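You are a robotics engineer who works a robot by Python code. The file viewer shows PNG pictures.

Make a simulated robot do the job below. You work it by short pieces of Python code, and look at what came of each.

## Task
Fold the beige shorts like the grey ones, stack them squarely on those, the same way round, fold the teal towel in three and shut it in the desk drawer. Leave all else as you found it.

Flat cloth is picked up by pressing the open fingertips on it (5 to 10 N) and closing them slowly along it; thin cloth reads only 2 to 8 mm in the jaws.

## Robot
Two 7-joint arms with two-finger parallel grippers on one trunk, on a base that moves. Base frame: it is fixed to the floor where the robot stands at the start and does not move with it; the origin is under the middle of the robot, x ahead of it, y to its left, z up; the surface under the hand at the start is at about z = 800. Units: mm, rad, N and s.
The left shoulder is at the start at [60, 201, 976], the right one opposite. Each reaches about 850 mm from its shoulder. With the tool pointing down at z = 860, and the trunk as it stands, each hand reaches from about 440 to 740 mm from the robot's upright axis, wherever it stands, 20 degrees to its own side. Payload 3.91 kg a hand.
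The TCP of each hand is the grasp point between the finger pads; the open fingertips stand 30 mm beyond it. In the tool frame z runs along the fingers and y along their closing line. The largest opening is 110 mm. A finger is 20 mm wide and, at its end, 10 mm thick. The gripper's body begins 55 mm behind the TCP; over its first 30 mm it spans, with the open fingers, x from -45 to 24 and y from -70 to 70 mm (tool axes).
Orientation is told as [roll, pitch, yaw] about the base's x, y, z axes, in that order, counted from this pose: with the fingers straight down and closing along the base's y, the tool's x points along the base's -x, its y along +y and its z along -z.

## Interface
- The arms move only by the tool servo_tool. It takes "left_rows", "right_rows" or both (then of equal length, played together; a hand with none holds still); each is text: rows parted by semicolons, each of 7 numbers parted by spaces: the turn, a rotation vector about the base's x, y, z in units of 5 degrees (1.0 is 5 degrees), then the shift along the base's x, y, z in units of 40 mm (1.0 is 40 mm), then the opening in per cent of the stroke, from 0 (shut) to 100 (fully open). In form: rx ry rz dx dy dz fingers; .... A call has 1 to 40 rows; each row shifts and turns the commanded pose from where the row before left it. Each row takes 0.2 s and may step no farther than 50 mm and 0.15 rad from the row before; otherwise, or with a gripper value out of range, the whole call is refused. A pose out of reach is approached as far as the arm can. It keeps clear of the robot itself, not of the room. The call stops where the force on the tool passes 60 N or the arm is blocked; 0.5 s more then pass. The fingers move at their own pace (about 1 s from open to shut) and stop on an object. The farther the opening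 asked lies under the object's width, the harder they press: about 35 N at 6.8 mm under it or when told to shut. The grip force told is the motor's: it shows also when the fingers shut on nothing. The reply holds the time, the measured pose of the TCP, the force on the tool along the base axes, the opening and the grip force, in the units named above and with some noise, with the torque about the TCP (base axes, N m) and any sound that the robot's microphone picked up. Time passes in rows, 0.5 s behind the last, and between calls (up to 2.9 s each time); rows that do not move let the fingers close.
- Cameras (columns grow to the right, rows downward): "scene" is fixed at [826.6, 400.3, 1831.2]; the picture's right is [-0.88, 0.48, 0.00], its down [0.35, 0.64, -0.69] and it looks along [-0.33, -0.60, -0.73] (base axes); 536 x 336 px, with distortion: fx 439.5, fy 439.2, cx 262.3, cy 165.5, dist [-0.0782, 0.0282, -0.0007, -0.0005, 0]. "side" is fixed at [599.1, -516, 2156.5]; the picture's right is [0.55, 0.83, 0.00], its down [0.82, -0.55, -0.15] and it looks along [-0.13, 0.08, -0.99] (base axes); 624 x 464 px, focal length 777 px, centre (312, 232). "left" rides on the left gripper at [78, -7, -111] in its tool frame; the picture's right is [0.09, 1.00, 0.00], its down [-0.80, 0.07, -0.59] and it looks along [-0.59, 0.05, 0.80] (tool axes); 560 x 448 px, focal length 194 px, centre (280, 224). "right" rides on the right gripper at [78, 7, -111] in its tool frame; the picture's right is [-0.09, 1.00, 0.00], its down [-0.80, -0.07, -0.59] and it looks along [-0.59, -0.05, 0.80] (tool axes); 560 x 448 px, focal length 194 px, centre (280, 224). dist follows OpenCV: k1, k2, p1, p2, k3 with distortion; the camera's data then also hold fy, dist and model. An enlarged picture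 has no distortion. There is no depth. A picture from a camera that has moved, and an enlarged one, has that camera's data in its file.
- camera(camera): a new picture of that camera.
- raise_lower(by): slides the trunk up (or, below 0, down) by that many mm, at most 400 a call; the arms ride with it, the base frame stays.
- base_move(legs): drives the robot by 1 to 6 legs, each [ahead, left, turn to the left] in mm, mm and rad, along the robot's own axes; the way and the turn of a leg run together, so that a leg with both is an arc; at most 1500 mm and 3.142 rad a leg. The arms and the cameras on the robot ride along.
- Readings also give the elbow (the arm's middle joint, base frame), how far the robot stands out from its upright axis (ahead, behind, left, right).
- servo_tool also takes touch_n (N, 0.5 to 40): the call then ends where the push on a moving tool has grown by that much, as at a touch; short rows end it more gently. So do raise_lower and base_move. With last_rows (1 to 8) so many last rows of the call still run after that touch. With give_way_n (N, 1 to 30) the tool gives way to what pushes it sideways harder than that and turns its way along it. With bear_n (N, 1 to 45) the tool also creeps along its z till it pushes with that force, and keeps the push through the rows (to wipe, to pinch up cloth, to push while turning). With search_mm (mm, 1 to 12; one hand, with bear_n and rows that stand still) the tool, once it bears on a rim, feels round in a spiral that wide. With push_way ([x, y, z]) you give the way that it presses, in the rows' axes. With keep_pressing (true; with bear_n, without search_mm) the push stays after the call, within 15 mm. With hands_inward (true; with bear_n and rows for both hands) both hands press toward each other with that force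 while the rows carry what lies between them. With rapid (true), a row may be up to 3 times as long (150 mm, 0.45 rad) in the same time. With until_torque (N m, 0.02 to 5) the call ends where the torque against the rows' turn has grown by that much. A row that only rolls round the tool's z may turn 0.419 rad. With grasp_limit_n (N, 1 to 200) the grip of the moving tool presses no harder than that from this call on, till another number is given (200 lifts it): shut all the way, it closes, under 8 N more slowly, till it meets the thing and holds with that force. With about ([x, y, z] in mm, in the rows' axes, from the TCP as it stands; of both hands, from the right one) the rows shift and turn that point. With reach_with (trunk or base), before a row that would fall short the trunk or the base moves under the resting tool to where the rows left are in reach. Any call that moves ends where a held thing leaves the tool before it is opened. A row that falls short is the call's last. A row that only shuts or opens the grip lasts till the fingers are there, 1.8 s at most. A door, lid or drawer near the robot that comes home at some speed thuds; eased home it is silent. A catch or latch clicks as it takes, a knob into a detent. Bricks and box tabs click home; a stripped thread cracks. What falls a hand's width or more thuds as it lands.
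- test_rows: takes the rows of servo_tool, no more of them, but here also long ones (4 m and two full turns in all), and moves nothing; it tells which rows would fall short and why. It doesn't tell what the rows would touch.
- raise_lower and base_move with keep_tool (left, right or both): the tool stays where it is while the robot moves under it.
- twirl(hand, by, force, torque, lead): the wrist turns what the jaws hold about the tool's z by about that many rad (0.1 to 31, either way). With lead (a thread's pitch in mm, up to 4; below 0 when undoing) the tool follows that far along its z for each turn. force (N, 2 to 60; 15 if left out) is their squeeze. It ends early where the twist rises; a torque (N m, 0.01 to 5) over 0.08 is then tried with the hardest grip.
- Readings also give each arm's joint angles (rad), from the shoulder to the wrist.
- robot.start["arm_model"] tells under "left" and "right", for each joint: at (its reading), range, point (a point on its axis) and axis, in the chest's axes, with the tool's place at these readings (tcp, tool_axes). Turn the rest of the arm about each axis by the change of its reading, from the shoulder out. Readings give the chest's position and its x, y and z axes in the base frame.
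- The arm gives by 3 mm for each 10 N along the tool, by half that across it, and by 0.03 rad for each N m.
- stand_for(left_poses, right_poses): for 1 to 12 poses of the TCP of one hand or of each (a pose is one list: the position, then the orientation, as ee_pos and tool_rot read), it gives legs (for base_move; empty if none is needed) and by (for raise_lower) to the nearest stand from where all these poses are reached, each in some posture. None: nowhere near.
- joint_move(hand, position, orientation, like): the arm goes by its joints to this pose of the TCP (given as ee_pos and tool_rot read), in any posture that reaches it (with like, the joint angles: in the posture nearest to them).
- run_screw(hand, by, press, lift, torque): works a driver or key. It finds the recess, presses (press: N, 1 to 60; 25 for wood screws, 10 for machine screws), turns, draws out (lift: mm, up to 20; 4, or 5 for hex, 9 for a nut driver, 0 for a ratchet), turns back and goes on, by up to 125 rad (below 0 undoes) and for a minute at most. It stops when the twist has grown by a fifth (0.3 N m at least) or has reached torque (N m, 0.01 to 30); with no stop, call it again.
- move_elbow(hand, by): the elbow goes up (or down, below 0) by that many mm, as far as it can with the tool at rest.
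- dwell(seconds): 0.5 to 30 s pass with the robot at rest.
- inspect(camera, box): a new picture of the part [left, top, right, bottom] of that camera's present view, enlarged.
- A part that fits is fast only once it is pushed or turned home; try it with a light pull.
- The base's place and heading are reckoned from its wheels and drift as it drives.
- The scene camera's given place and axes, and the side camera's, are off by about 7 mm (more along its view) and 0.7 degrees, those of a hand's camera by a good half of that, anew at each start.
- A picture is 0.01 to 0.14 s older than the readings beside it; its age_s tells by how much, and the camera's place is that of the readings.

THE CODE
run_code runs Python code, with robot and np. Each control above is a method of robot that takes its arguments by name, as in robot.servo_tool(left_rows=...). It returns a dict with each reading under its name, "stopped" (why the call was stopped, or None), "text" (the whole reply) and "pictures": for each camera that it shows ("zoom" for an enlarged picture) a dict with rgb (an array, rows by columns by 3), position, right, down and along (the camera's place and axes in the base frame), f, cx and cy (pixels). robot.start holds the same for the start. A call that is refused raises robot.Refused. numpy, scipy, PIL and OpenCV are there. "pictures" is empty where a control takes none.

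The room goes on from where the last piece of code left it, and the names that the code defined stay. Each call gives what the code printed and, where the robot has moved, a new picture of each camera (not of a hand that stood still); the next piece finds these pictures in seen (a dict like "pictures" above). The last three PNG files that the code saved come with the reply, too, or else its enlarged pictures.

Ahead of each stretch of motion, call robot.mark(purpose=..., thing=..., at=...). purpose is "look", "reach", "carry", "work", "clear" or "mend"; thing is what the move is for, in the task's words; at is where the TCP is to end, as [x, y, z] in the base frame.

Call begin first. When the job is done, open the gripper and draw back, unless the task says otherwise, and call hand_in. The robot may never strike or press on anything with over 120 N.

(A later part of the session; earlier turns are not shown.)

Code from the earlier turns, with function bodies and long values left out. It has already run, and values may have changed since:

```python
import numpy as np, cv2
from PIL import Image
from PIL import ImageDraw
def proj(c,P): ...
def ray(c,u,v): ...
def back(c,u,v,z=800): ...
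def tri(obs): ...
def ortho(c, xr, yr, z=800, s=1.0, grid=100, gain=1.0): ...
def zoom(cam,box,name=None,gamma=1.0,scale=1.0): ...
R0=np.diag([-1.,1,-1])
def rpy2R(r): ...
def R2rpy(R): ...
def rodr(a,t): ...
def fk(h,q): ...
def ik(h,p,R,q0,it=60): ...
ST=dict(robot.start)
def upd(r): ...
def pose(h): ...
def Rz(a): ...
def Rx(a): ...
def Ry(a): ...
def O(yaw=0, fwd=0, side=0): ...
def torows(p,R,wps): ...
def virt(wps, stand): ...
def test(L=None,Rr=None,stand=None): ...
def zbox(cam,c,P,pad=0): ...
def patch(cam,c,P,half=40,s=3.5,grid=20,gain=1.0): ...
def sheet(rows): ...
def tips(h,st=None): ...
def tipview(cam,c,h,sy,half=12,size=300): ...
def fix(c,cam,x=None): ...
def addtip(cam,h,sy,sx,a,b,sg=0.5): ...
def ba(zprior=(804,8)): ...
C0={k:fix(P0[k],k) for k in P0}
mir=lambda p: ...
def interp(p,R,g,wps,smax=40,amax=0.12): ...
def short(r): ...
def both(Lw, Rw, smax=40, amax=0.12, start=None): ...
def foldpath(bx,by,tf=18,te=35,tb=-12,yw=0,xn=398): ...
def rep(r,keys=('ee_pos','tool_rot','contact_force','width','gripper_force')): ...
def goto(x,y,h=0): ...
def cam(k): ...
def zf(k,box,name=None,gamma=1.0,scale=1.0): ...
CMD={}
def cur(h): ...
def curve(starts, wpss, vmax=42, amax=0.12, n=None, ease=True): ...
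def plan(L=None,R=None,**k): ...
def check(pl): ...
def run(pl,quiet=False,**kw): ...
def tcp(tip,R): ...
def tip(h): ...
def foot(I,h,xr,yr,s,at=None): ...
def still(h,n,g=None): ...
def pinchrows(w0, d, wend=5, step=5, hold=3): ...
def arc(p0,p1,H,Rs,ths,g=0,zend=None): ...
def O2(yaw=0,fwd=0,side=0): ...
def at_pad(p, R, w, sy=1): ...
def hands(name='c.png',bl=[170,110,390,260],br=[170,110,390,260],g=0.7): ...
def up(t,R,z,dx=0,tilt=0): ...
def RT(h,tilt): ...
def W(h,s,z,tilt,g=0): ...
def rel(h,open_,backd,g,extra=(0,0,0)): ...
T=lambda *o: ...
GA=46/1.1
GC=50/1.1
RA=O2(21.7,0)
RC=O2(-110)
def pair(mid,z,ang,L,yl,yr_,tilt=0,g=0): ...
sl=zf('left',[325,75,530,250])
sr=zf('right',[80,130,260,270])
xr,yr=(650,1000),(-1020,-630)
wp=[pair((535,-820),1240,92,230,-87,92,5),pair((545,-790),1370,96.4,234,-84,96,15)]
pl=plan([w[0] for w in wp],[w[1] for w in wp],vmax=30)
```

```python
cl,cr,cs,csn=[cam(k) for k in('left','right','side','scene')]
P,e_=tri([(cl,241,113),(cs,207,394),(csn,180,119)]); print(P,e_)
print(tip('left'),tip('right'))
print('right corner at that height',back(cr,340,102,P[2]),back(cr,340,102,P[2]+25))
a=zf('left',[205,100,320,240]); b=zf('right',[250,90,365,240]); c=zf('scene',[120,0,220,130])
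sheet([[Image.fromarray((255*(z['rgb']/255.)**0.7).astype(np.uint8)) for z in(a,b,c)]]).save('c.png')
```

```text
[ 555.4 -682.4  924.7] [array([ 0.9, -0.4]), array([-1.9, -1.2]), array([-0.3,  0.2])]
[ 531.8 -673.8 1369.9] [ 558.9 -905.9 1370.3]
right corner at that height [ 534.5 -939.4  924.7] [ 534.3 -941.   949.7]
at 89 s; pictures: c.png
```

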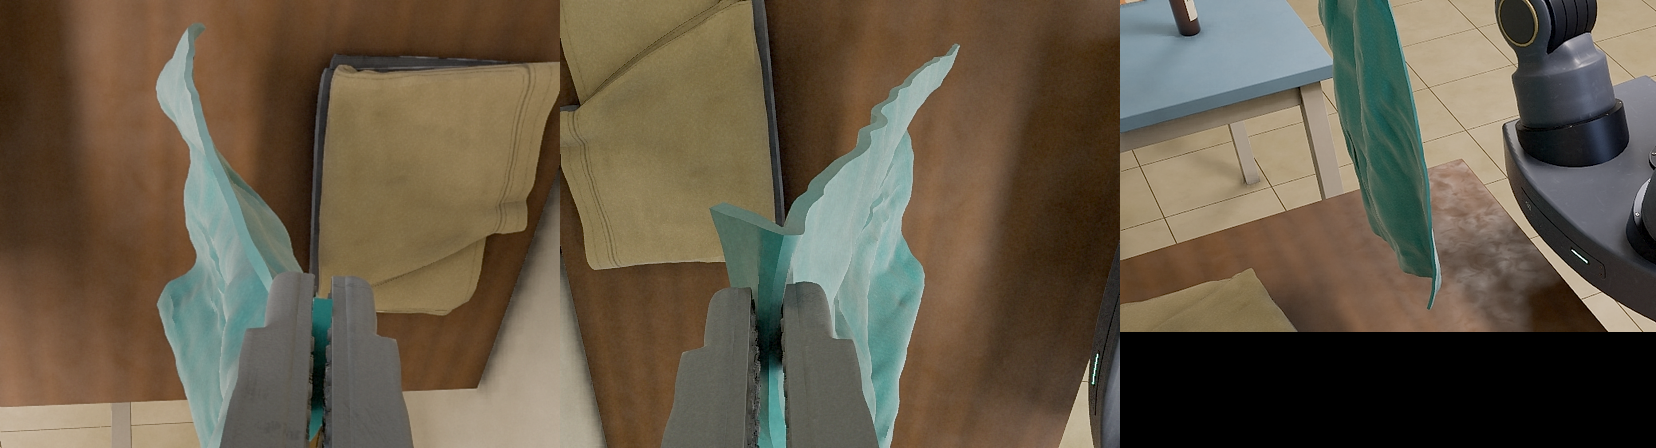

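```python
robot.mark(purpose='carry',thing='teal towel',at=[815,-340,1300])
r=rep(robot.base_move(legs=[goto(100,-460,1.6)]))
YC=-462; DA=1.6
def F(x,y,z): return Rz(DA)@np.array([x-600,y,0.])+[600,YC,z]   # desk-aligned towel frame
def RW(h,tilt): return Rz(DA)@Ry(-tilt)@Rz(-90 if h=='left' else 90)@R0
def WT(h,x,z,tilt,g=0,hw=120): R=RW(h,tilt); return (tcp(F(x,hw if h=='left' else -hw,z),R),R,g)
pl=plan([WT('left',680,1330,25),WT('left',835,1275,35)],[WT('right',680,1305,25),WT('right',835,1235,35)],vmax=28)
if check(pl): run(pl)
print(tip('left'),tip('right'))
```

```text
t 91.9 stopped: None | base [104.9, -459.2, 0.023] chest z 1144.3
   left [470.9, -419.6, 1398.9] [0.262, -0.03, -1.55] [0.1, 0.2, -0.4] 2.9 25.5
   right [477.3, -653.0, 1399.4] [-0.262, 0.031, 1.581] [1.0, -0.7, -0.5] 6.0 4.0
16 rows: right hand would fall short: row 12, 13, 14, 15, 16 (row 12: joint 1 at its end (1 is at the shoulder); short by 8.0 mm and 0.0 rad; another posture of the arm reaches the last pose
[ 478.7 -420.3 1369.9] [ 485.1 -653.8 1370.4]
at 92 s; pictures: scene, right, left, side
```

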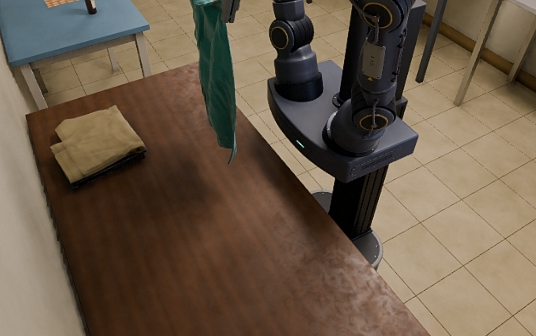

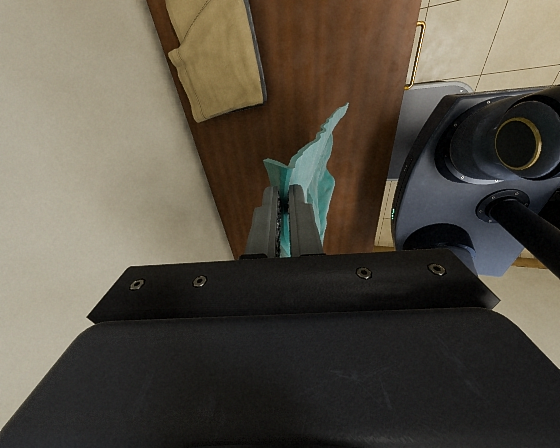

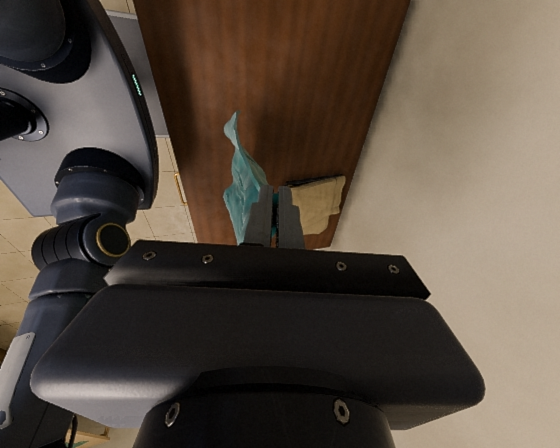

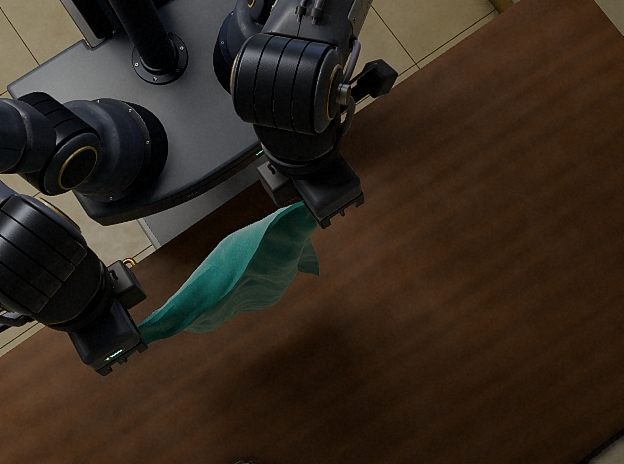

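```python
print(ST['left_joint angles'],ST['left_elbow']); print(ST['right_joint angles'],ST['right_elbow'])
for name,Lw,Rw in [
 ('tilt45',[WT('left',680,1330,35),WT('left',835,1275,48)],[WT('right',680,1305,35),WT('right',835,1235,48)]),
 ('x800',[WT('left',660,1330,30),WT('left',800,1270,45)],[WT('right',660,1305,30),WT('right',800,1230,45)]),
 ('low',[WT('left',600,1285,15),WT('left',820,1270,30)],[WT('right',600,1245,15),WT('right',820,1230,30)]),
 ('tilt60',[WT('left',680,1330,45),WT('left',835,1270,60)],[WT('right',680,1305,45),WT('right',835,1230,60)])]:
    print(name,end=' '); check(plan(Lw,Rw,vmax=28))
```

```text
[-0.562, 0.302, 0.463, 1.15, -0.541, 1.817, -0.714] [240.0, -193.0, 1466.0]
[1.229, -0.024, 1.754, 1.286, -0.447, 1.784, -1.19] [167.0, -767.0, 1465.0]
tilt45 16 rows: right hand would fall short: row 15, 16 (row 15: joint 1 at its end (1 is at the shoulder); short by 7.0 mm and 0.0 rad; another posture of the arm reaches the last pose
x800 15 rows: every row is in reach
low 17 rows: right hand would fall short: row 14, 15, 16, 17 (row 14: joint 1 at its end (1 is at the shoulder); short by 10.0 mm and 0.0 rad; another posture of the arm reaches the last pose
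tilt60 16 rows: every row is in reach
at 96 s; pictures: scene, side
```

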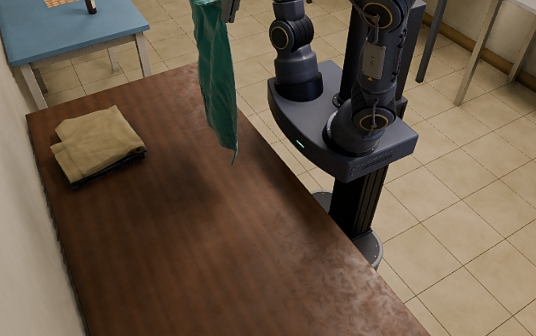

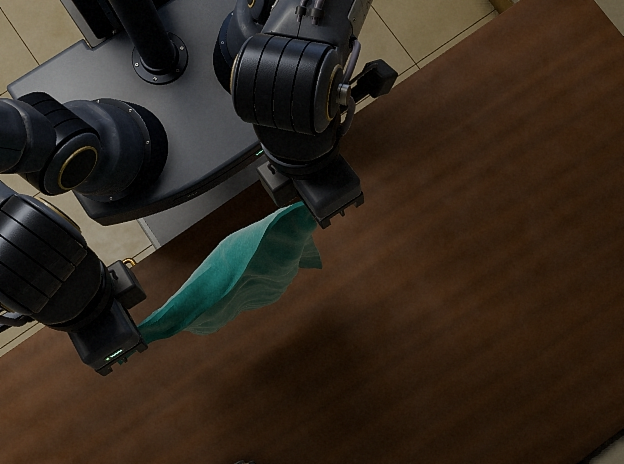

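```python
def seq(h,x0,t0):
    d=0 if h=='left' else -40
    return [WT(h,660,1330+d*0.6,t0*0.7),WT(h,x0,1270+d,t0),WT(h,680,1160+d,t0*0.7),WT(h,540,1050+d,20),WT(h,420,960+d,10),WT(h,490,900+d/2,-10),WT(h,570,815,-25),WT(h,600,880,0),WT(h,705,805,15),WT(h,575,920,0),WT(h,450,820,-10)]
for x0,t0 in((800,45),(820,52),(835,60)):
    A,B=both(seq('left',x0,t0),seq('right',x0,t0),60,0.3); print(x0,t0,len(A),short(test(A,B)))
# what a change of posture at rest would do to the tool
q=np.array(ST['right_joint angles']); p,R,_,_=fk('right',q)
for q1 in(0.6,0.3,0.0):
    q2=q.copy(); q2[0]=q1; q2[2]-=q[0]-q1; q2,e1,e2,_=ik('right',p,R,q2)
    dev=max(np.linalg.norm(fk('right',q+(q2-q)*s)[0]-p) for s in np.linspace(0,1,21)); print(np.round(q2,2).tolist(),round(e1,1),'dev',round(dev,1))
```

```text
800 45 32 right hand would fall short: row 19, 20, 21, 22, 23, 24, 25, 26, 27, 28 (row 19: joint 1, 2 at its end (1 is at the shoulder); short by 4.0 mm and 0.017 rad; another posture of the arm reaches the last pose
820 52 32 right hand would fall short: row 19, 20, 21, 22, 23, 24, 25, 26, 27, 28 (row 19: joint 1, 2 at its end (1 is at the shoulder); short by 4.0 mm and 0.017 rad; another posture of the arm reaches the last pose
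835 60 34 right hand would fall short: row 21, 22, 23, 24, 25, 26, 27, 28, 29, 30 (row 21: joint 1, 2 at its end (1 is at the shoulder); short by 4.0 mm and 0.017 rad; another posture of the arm reaches the last pose
[0.58, 0.01, 1.15, 1.29, -0.48, 1.8, -1.16] 0.1 dev 2.0
[0.28, 0.01, 0.85, 1.29, -0.48, 1.8, -1.16] 0.1 dev 2.6
[-0.02, 0.0, 0.54, 1.29, -0.48, 1.8, -1.16] 0.1 dev 3.1
at 96 s; pictures: scene, side
```

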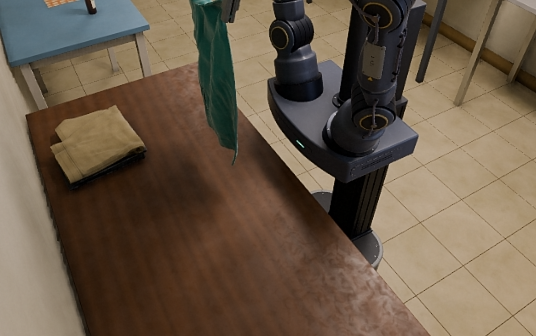

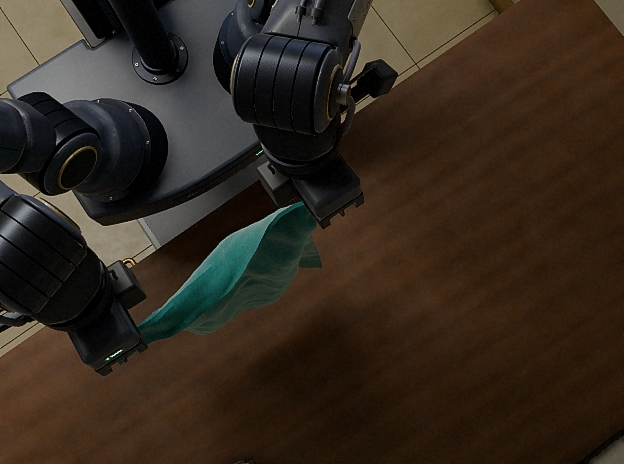

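```python
q=np.array(ST['right_joint angles']); p,R,_,_=fk('right',q)
q2=q.copy(); q2[0]=-0.1; q2[2]-=q[0]+0.1; q2[1]=0.05
dlt=np.array([10,0,-38.]); q2,e1,e2,_=ik('right',p+dlt,R,q2)
print(np.round(q2,2).tolist(),e1,max(np.linalg.norm(fk('right',q+(q2-q)*s)[0]-p-dlt*s) for s in np.linspace(0,1,21)))
r=rep(robot.joint_move(hand='right',position=list(map(float,np.array(ST['right_ee_pos'])+dlt)),orientation=list(ST['right_tool_rot']),like=list(map(float,q2))))
print(ST['right_joint angles'])
A,B=both(seq('left',835,35),seq('right',835,35),60,0.3); print(len(A),short(test(A,B)))
```

```text
[-0.08, -0.01, 0.41, 1.42, -0.45, 1.66, -1.17] 0.004271966050692445 1.8868225090969755
t 98.8 stopped: None | base [104.9, -459.2, 0.023] chest z 1143.9
   left [471.1, -420.1, 1398.7] [0.26, -0.028, -1.55] [0.1, 0.1, -0.5] 2.9 25.2
   right [488.1, -652.3, 1362.0] [-0.262, 0.031, 1.581] [0.7, -0.9, -0.4] 6.0 3.8
[0.323, -0.014, 0.817, 1.415, -0.45, 1.663, -1.171]
34 every row is in reach
at 99 s; pictures: scene, right, side
```

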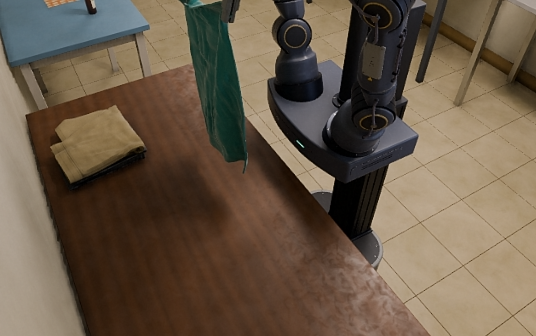

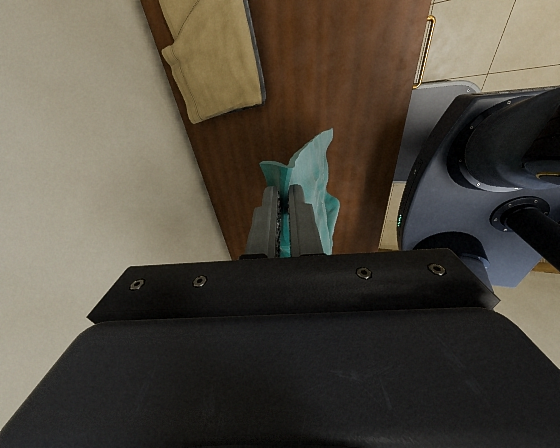

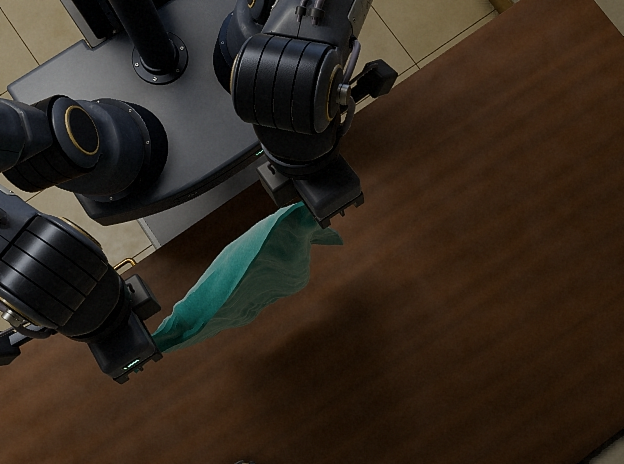

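```python
a=zf('side',[130,180,370,380]); b=zf('scene',[160,0,280,185]); c=zf('right',[245,110,365,260]); d=zf('left',[200,100,320,250])
g=lambda z:Image.fromarray((255*(z['rgb']/255.)**0.6).astype(np.uint8))
g(a).resize((1248,928),Image.BICUBIC).save('a.png'); sheet([[g(d),g(c),g(b)]]).save('b.png')
print(tip('left'),tip('right'))
```

```text
[ 478.8 -420.8 1369.7] [ 495.9 -653.1 1333. ]
at 100 s; pictures: a.png, b.png
```

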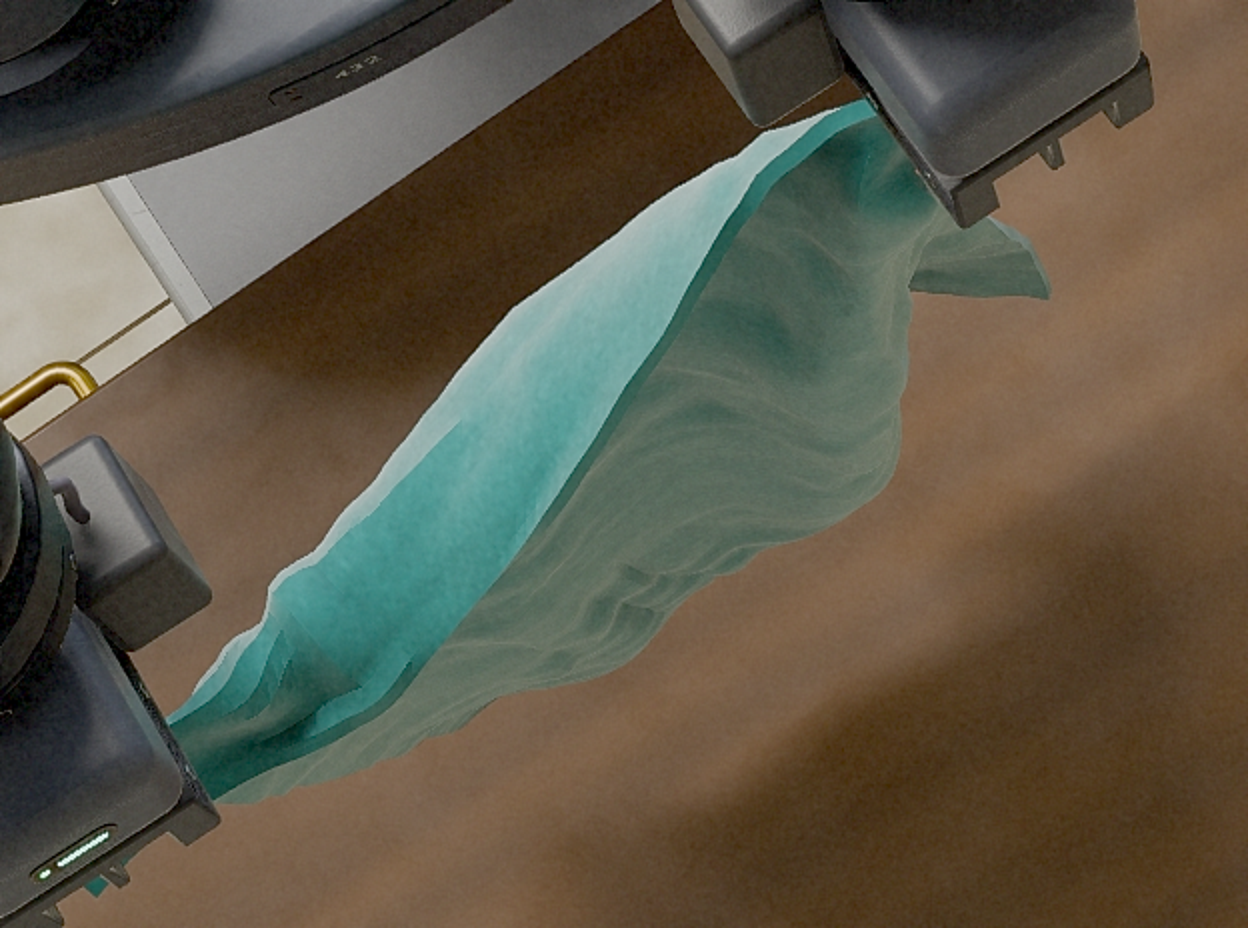

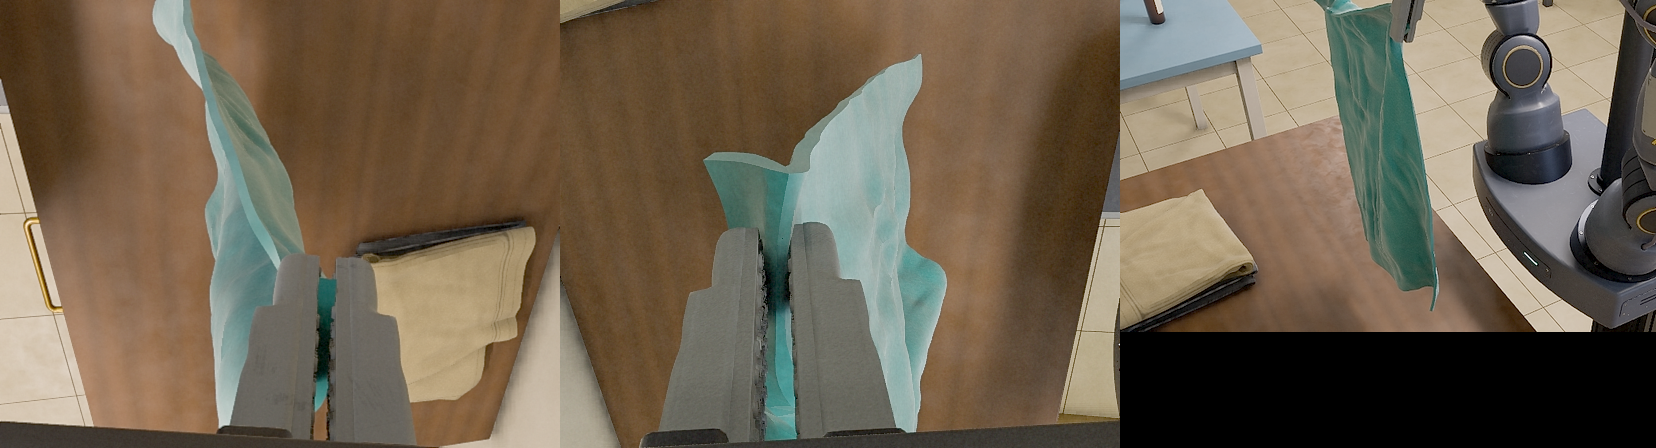

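```python
HW=127
pl=plan([WT('left',680,1325,25,hw=123),WT('left',835,1268,35,hw=HW)],[WT('right',680,1290,25,hw=123),WT('right',835,1234,35,hw=HW)],vmax=26)
if check(pl): run(pl)
robot.dwell(seconds=0.8)
b=zf('scene',[0,0,200,240],'b.png',0.6,2)
hands(bl=[180,40,380,260],br=[180,40,380,260],g=0.6); print(ST['right_joint angles'])
```

```text
17 rows: every row is in reach
t 104.1 stopped: None | base [104.9, -459.2, 0.023] chest z 1144.0
   left [814.0, -329.1, 1292.4] [0.611, 0.004, -1.548] [0.4, -0.5, -0.9] 2.9 25.6
   right [820.3, -582.8, 1258.2] [-0.609, -0.003, 1.602] [1.2, -0.3, 0.0] 4.0 35.8
    left joints allow a turn about the tool's z of : [1.745, -4.363]
    right joints allow a turn about the tool's z of : [4.189, -1.745]
[-0.031, 0.867, 0.7, 0.733, -1.08, 1.253, -1.14]
at 106 s; pictures: scene, right, left, side, b.png, c.png
```

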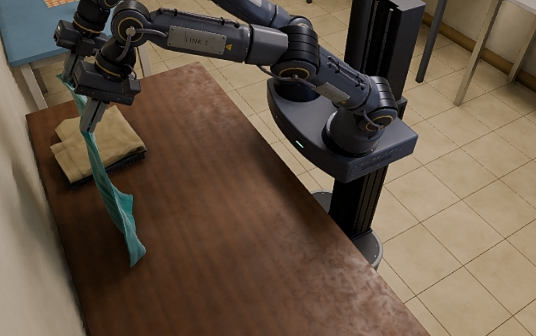

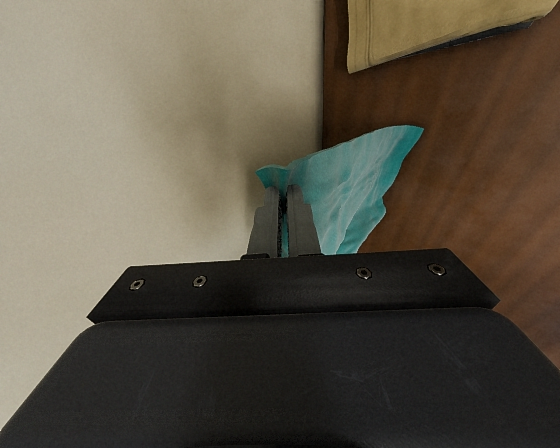

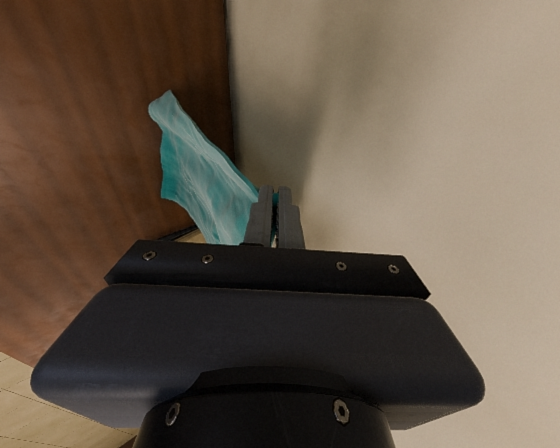

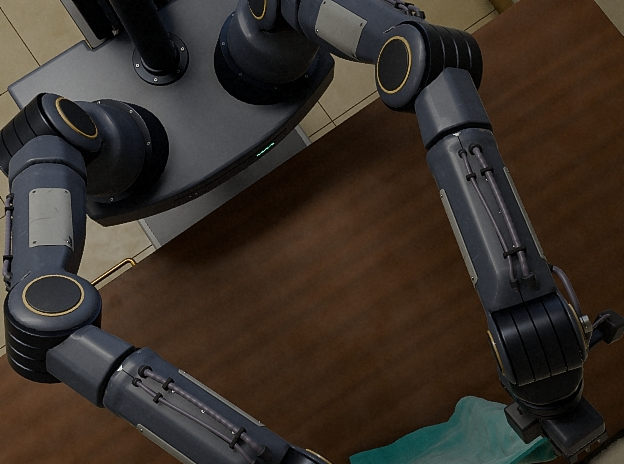

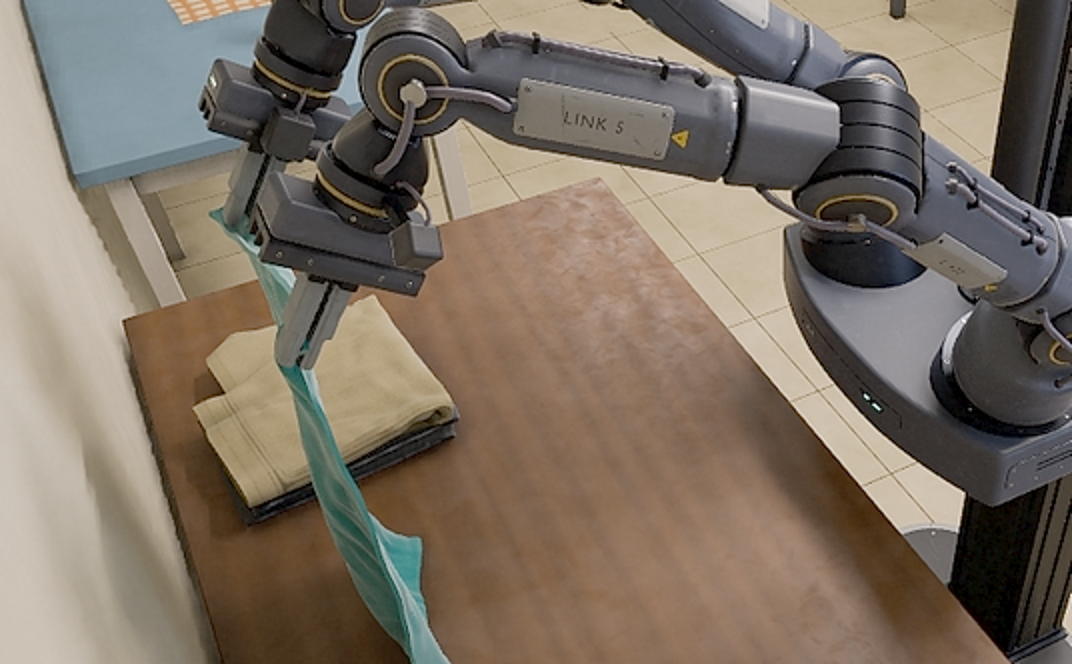

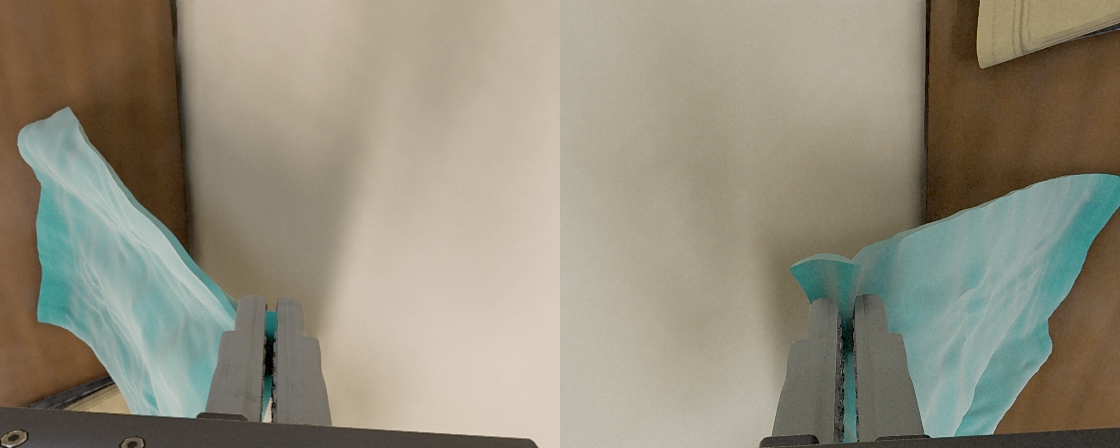

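```python
robot.mark(purpose='work',thing='teal towel',at=[430,-340,980])
pl=plan([WT('left',640,1115,25,hw=HW),WT('left',432,950,8,hw=HW)],[WT('right',640,1080,25,hw=HW),WT('right',432,916,8,hw=HW)],vmax=24)
if check(pl): run(pl)
def top(name='a.png',xr=(330,830),yr=(-680,-250),z=804,s=1.6,cams=('side','scene')):
    ims=[]
    for k in cams:
        c=C0[k]; b=zbox(k,c,[[x,y,z] for x in xr for y in yr],3); ims.append(ortho(zf(k,b),xr,yr,z,s,50,1.6 if k=='side' else 1.3))
    sheet([ims]).save(name)
top()
```

```text
23 rows: every row is in reach
t 112.4 stopped: None | base [104.9, -459.2, 0.023] chest z 1143.7
   left [424.6, -340.0, 980.2] [0.145, -0.003, -1.539] [0.5, -1.4, -0.8] 2.9 25.6
   right [432.2, -594.1, 945.9] [-0.143, 0.0, 1.597] [0.6, 1.3, 0.1] 4.0 35.0
    left joints allow a turn about the tool's z of : [2.967, -5.411]
    right joints allow a turn about the tool's z of : [3.142, -2.967]
at 112 s; pictures: scene, right, left, side, a.png
```

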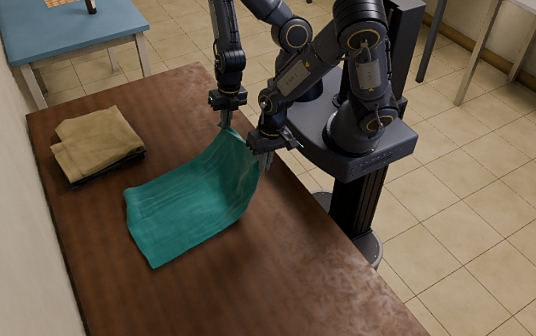

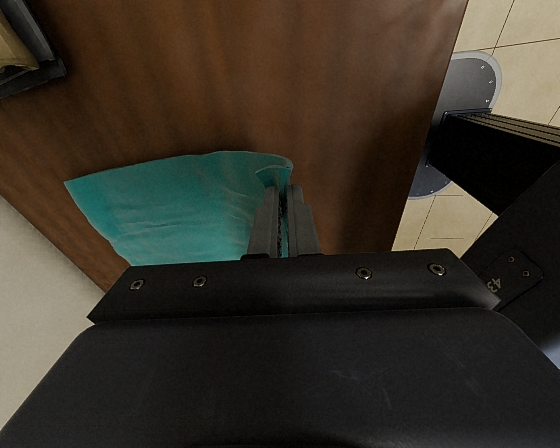

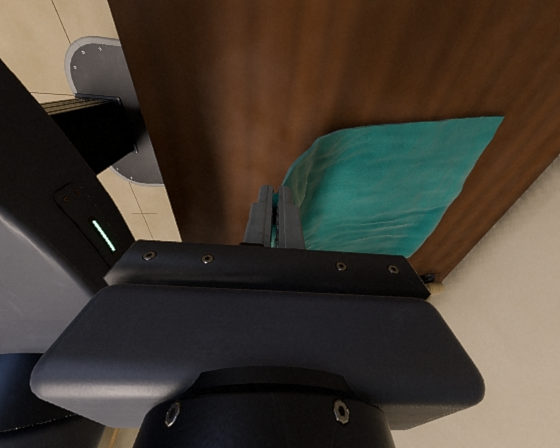

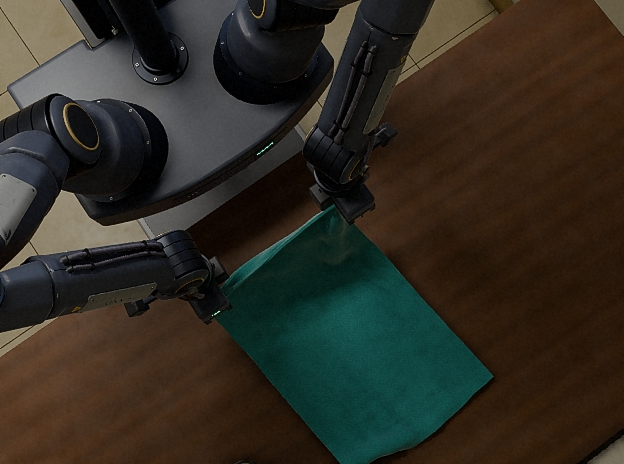

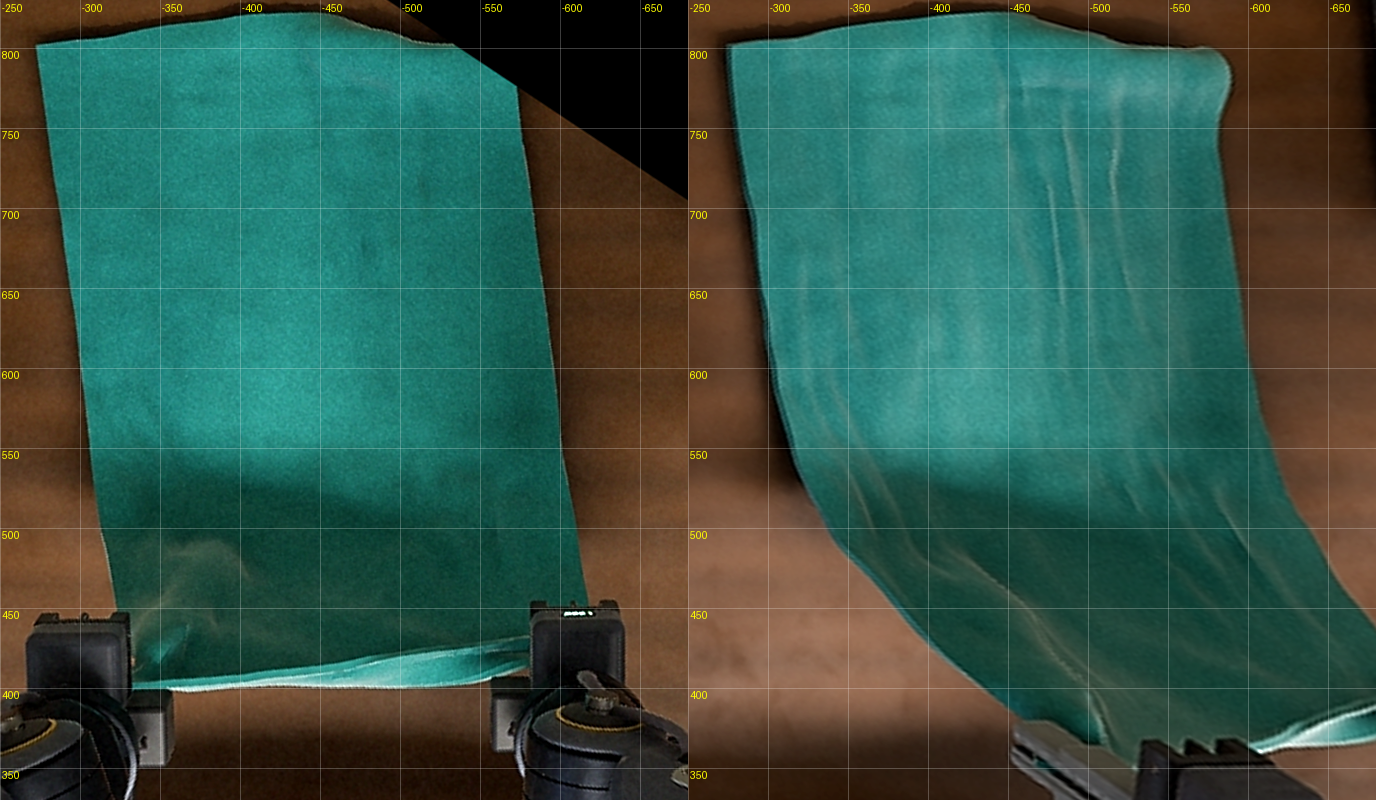

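```python
a=zf('right',[50,150,150,270]); b=zf('scene',[110,170,175,275]); c=zf('left',[380,100,520,260])
sheet([[g(a),g(c),g(b)]]).save('b.png')
cr=cam('right'); print(back(cr,64,182,803),back(cr,64,182,812))
```

```text
[ 820.3 -552.9  803. ] [ 805.2 -557.1  812. ]
at 112 s; pictures: b.png
```

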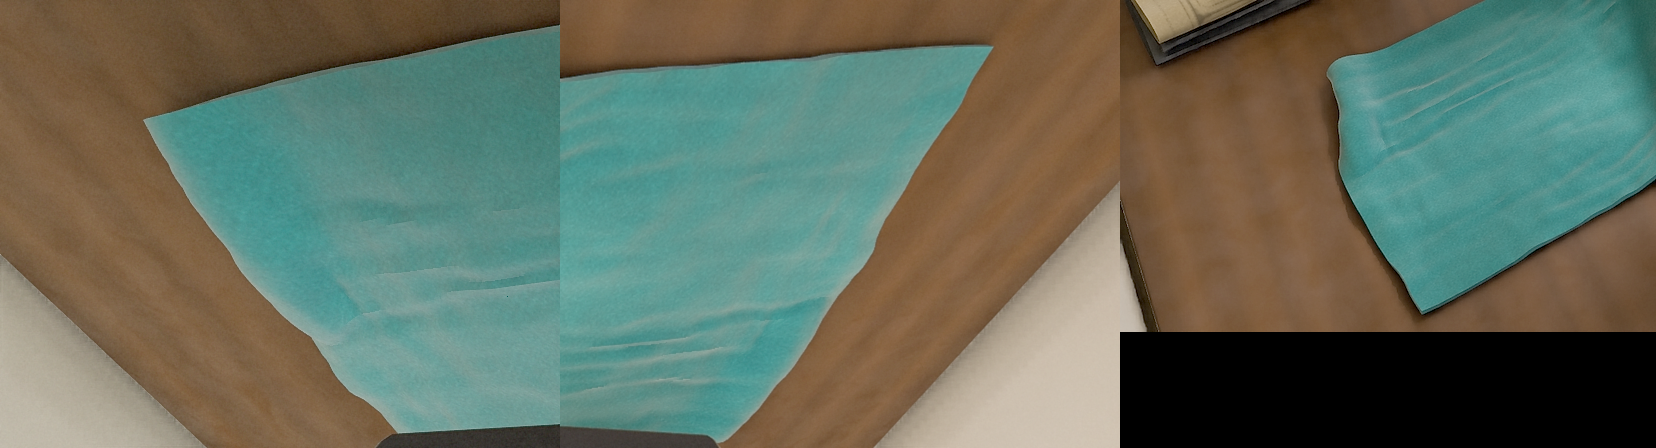

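```python
b=zf('scene',[215,105,295,185]); c=zf('left',[235,160,315,260]); a=zf('side',[290,180,370,250])
def markz(z,h,ds):
    I=g(z); D=ImageDraw.Draw(I); p,R=pose(h)
    for d in ds:
        for sx in(10,-10):
            u,v=proj(z,p+R@[sx,0,30-d]); D.ellipse([u-2,v-2,u+2,v+2],fill='red')
        D.text((u+4,v-4),str(d),fill='yellow')
    return I
sheet([[markz(c,'left',(0,20,40)),markz(a,'left',(0,20,40))]]).save('a.png'); markz(b,'left',(0,20,40)).resize((1072,664),Image.BICUBIC).save('b.png')
```

```text
at 112 s; pictures: a.png, b.png
```

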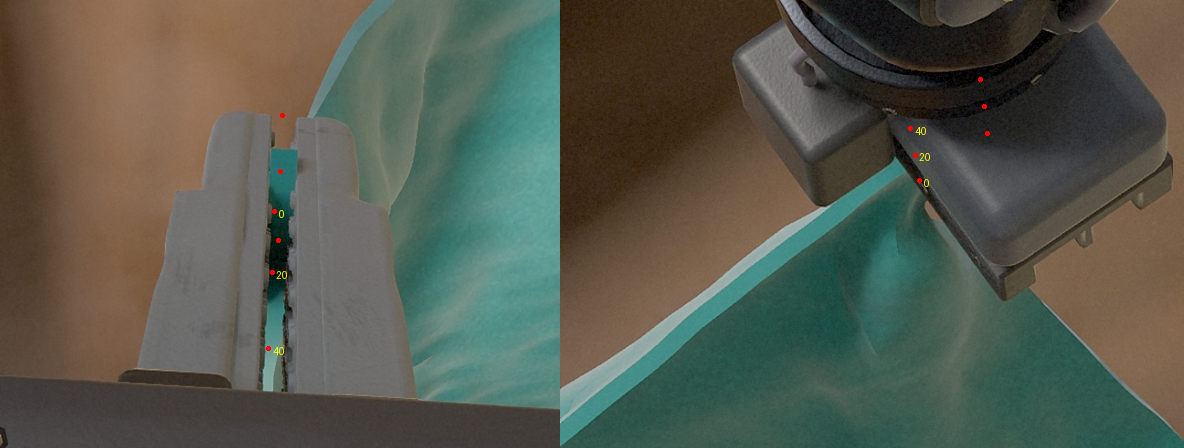

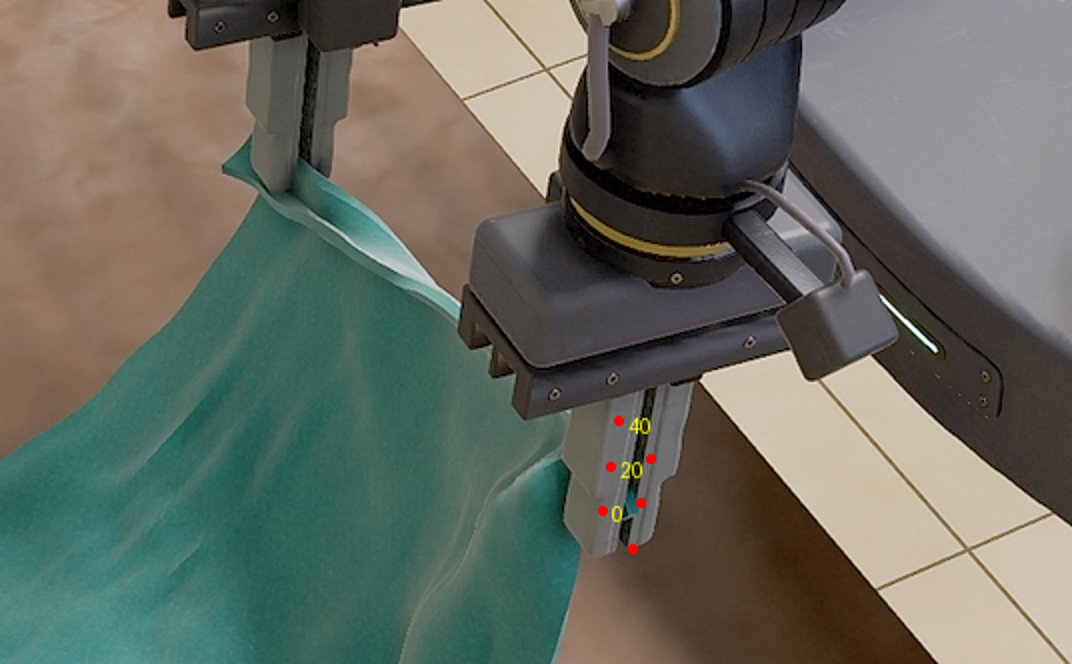

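```python
r=rep(robot.base_move(legs=[[-80,-8,0]])); print(tip('left'),tip('right'))
top(xr=(280,830))
```

```text
t 113.6 stopped: None | base [22.7, -471.6, 0.026] chest z 1143.7
   left [348.2, -350.3, 978.8] [0.141, -0.004, -1.538] [0.2, -1.1, -1.1] 2.9 25.1
   right [355.6, -604.3, 944.8] [-0.14, 0.0, 1.599] [0.3, 1.1, 0.1] 4.0 34.8
[ 352.4 -350.3  949.1] [ 359.8 -604.2  915.1]
at 114 s; pictures: scene, right, left, side, a.png
```

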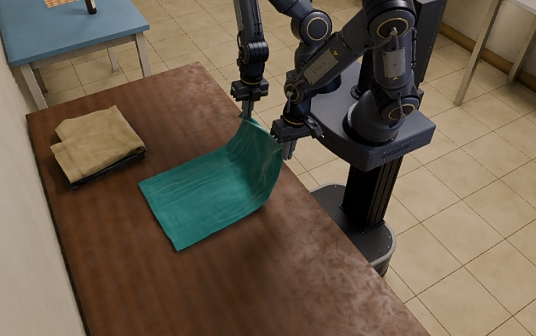

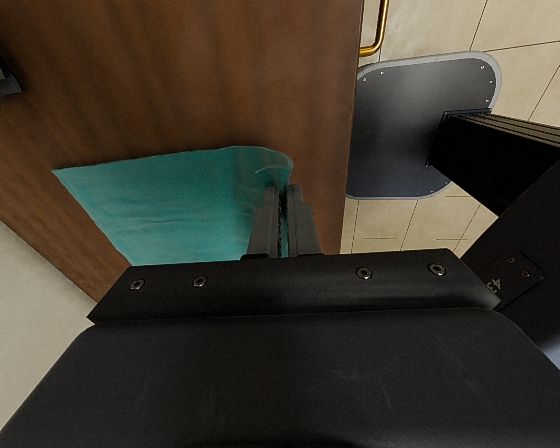

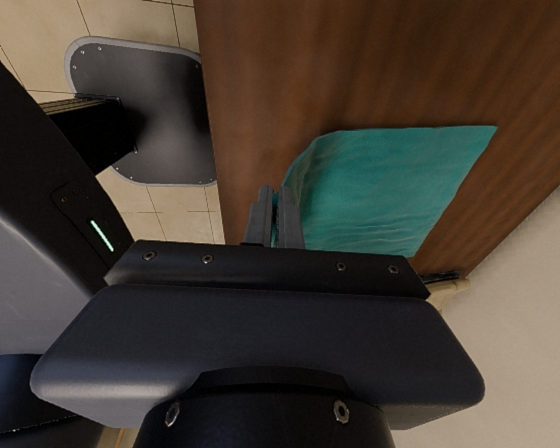

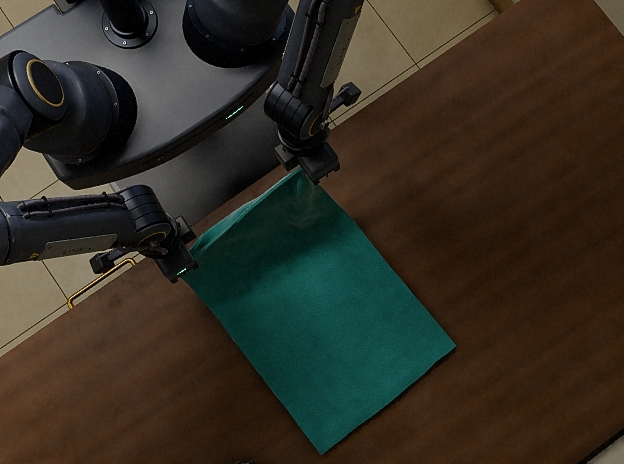

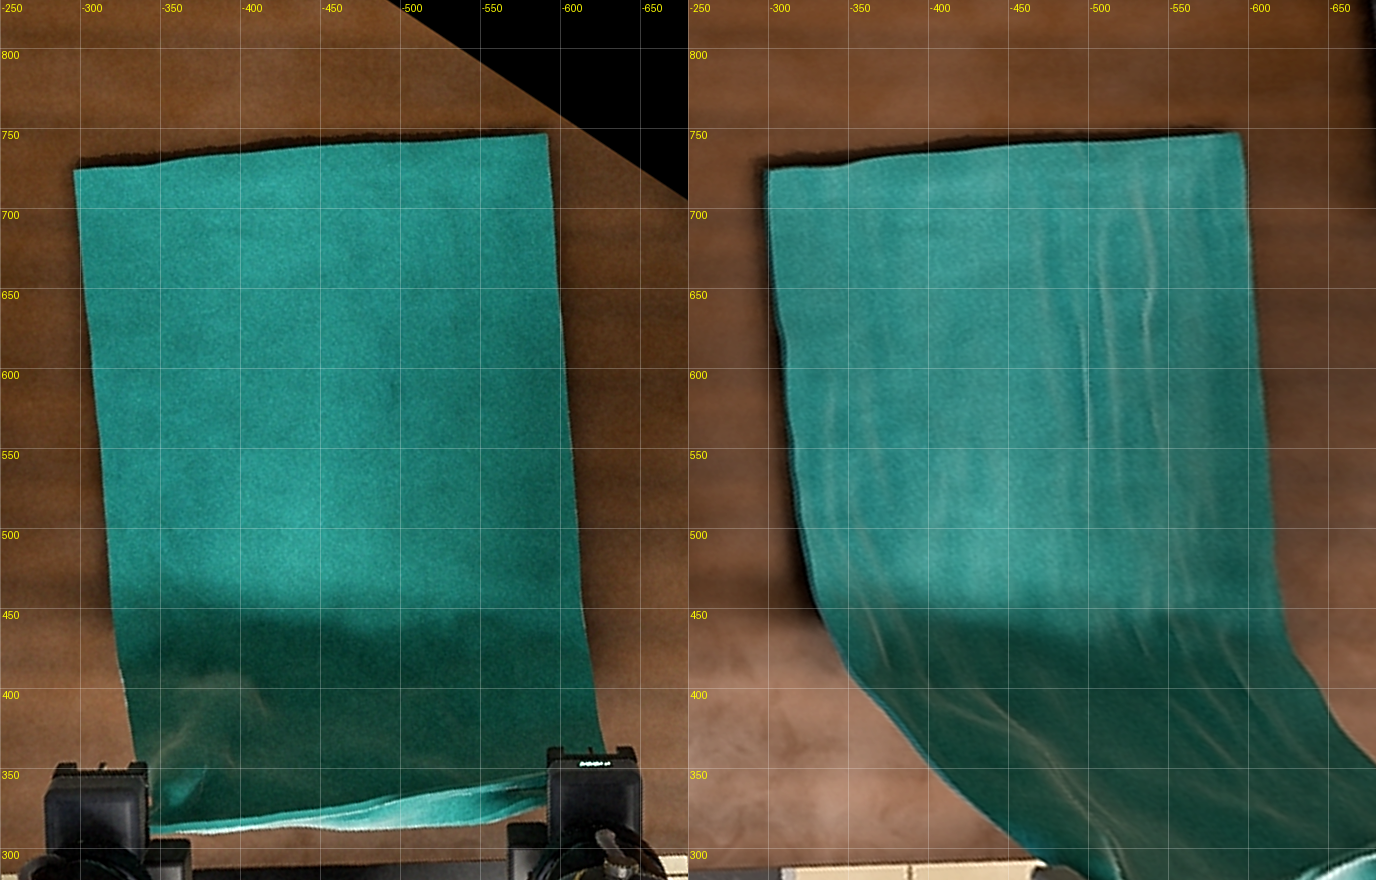

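```python
a=zf('right',[40,155,80,187]); b=zf('left',[475,110,515,142])
def tealmask(im):
    im=im.astype(float); return (im[...,1]>im[...,0]*1.25)&(im[...,2]>im[...,0]*1.15)&(im[...,1]>25)
def extreme(z,dirv,zz=804):
    m=cv2.morphologyEx(tealmask(z['rgb']).astype(np.uint8),cv2.MORPH_OPEN,np.ones((3,3))); v,u_=np.nonzero(m)
    d=z['along']+((u_-z['cx'])/z['f'])[:,None]*z['right']+((v-z['cy'])/z['f'])[:,None]*z['down']
    P=z['position']+d*((zz-z['position'][2])/d[:,2])[:,None]; return P[np.argmax(P[:,:2]@np.array(dirv))]
print('FR',extreme(a,(1,-1)),'FL',extreme(b,(1,1)))
FM=np.array([735.5,-444.5,0]); TA=4.4
def TF(s,t,z): return FM+Rz(TA)@[-s,t,0]+[0,0,z]
def RV(h,tilt): return Rz(TA)@Ry(-tilt)@Rz(-90 if h=='left' else 90)@R0
def WV(h,s,t,z,tilt,g=0): R=RV(h,tilt); return (tcp(TF(s,t,z),R),R,g)
for h in('left','right'): print(h,Rz(-TA)@(tip(h)-FM))
Lw=[WV('left',335,128,925,-3),WV('left',262,132,880,-18),WV('left',203,135,826,-32)]
Rw=[WV('left',0,0,0,0)]*0+[WV('right',345,-128,890,0),WV('right',292,-127,858,-8),WV('right',243,-127,820,-15)]
pl=plan(Lw,Rw,vmax=18); check(pl)
```

```text
FR [ 746.8 -582.6  804. ] FL [ 723.9 -290.5  804. ]
left [-374.7  123.3  949.1]
right [-386.9 -130.4  915.1]
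15 rows: every row is in reach
at 114 s; pictures: scene, side, 243_zoom.png, 244_zoom.png
```

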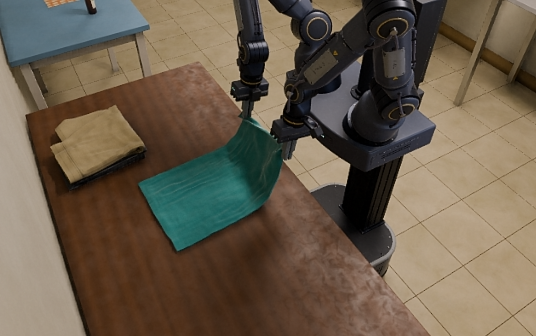

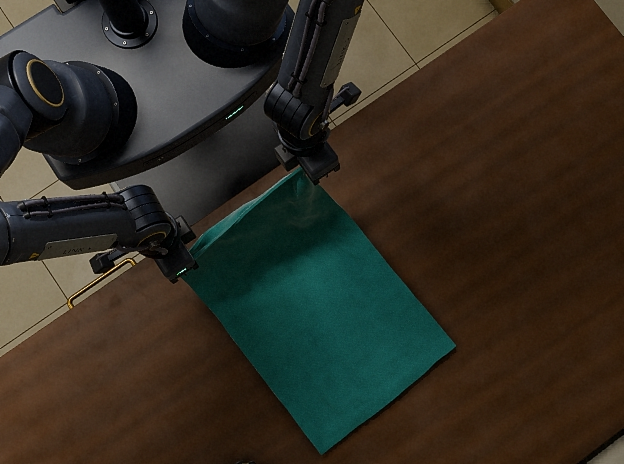

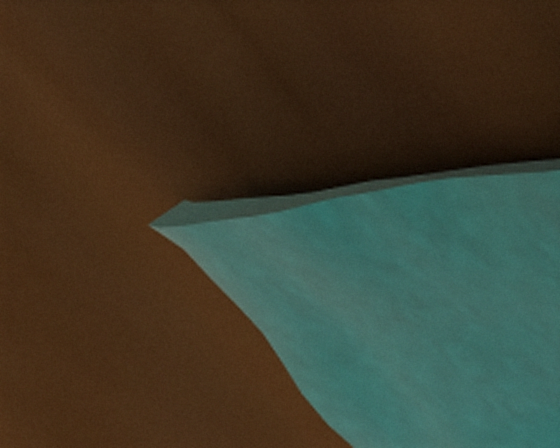

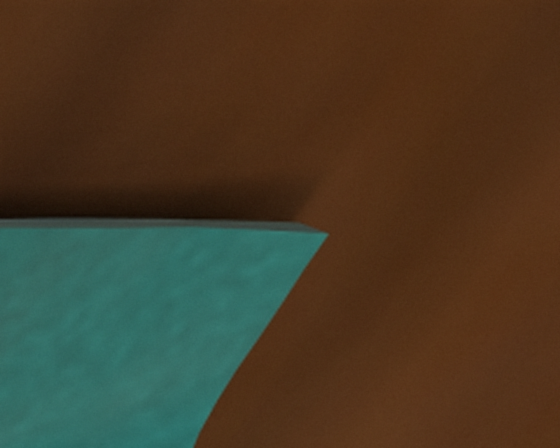

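```python
FM=np.array([735.5,-437.5,0])
Lw=[WV('left',335,124,925,-3),WV('left',262,130,880,-18),WV('left',203,133,826,-32)]
Rw=[WV('right',345,-133,890,0),WV('right',292,-129,858,-8),WV('right',243,-128,820,-15)]
robot.mark(purpose='work',thing='teal towel',at=list(map(float,Lw[-1][0])))
pl=plan(Lw,Rw,vmax=18); run(pl)
top(xr=(330,790),yr=(-650,-250),z=808); hands(bl=[150,90,410,260],br=[150,90,410,260])
```

```text
t 117.4 stopped: None | base [22.2, -471.8, 0.026] chest z 1143.7
   left [535.3, -320.4, 851.6] [-0.55, -0.004, -1.499] [-0.3, -2.8, -0.7] 2.9 25.3
   right [508.2, -583.0, 849.8] [0.251, -0.002, 1.644] [0.2, 3.9, -0.3] 3.9 35.1
    left joints allow a turn about the tool's z of : [1.92, -4.712]
    right joints allow a turn about the tool's z of : [5.061, -2.269]
at 117 s; pictures: scene, right, left, side, a.png, c.png
```

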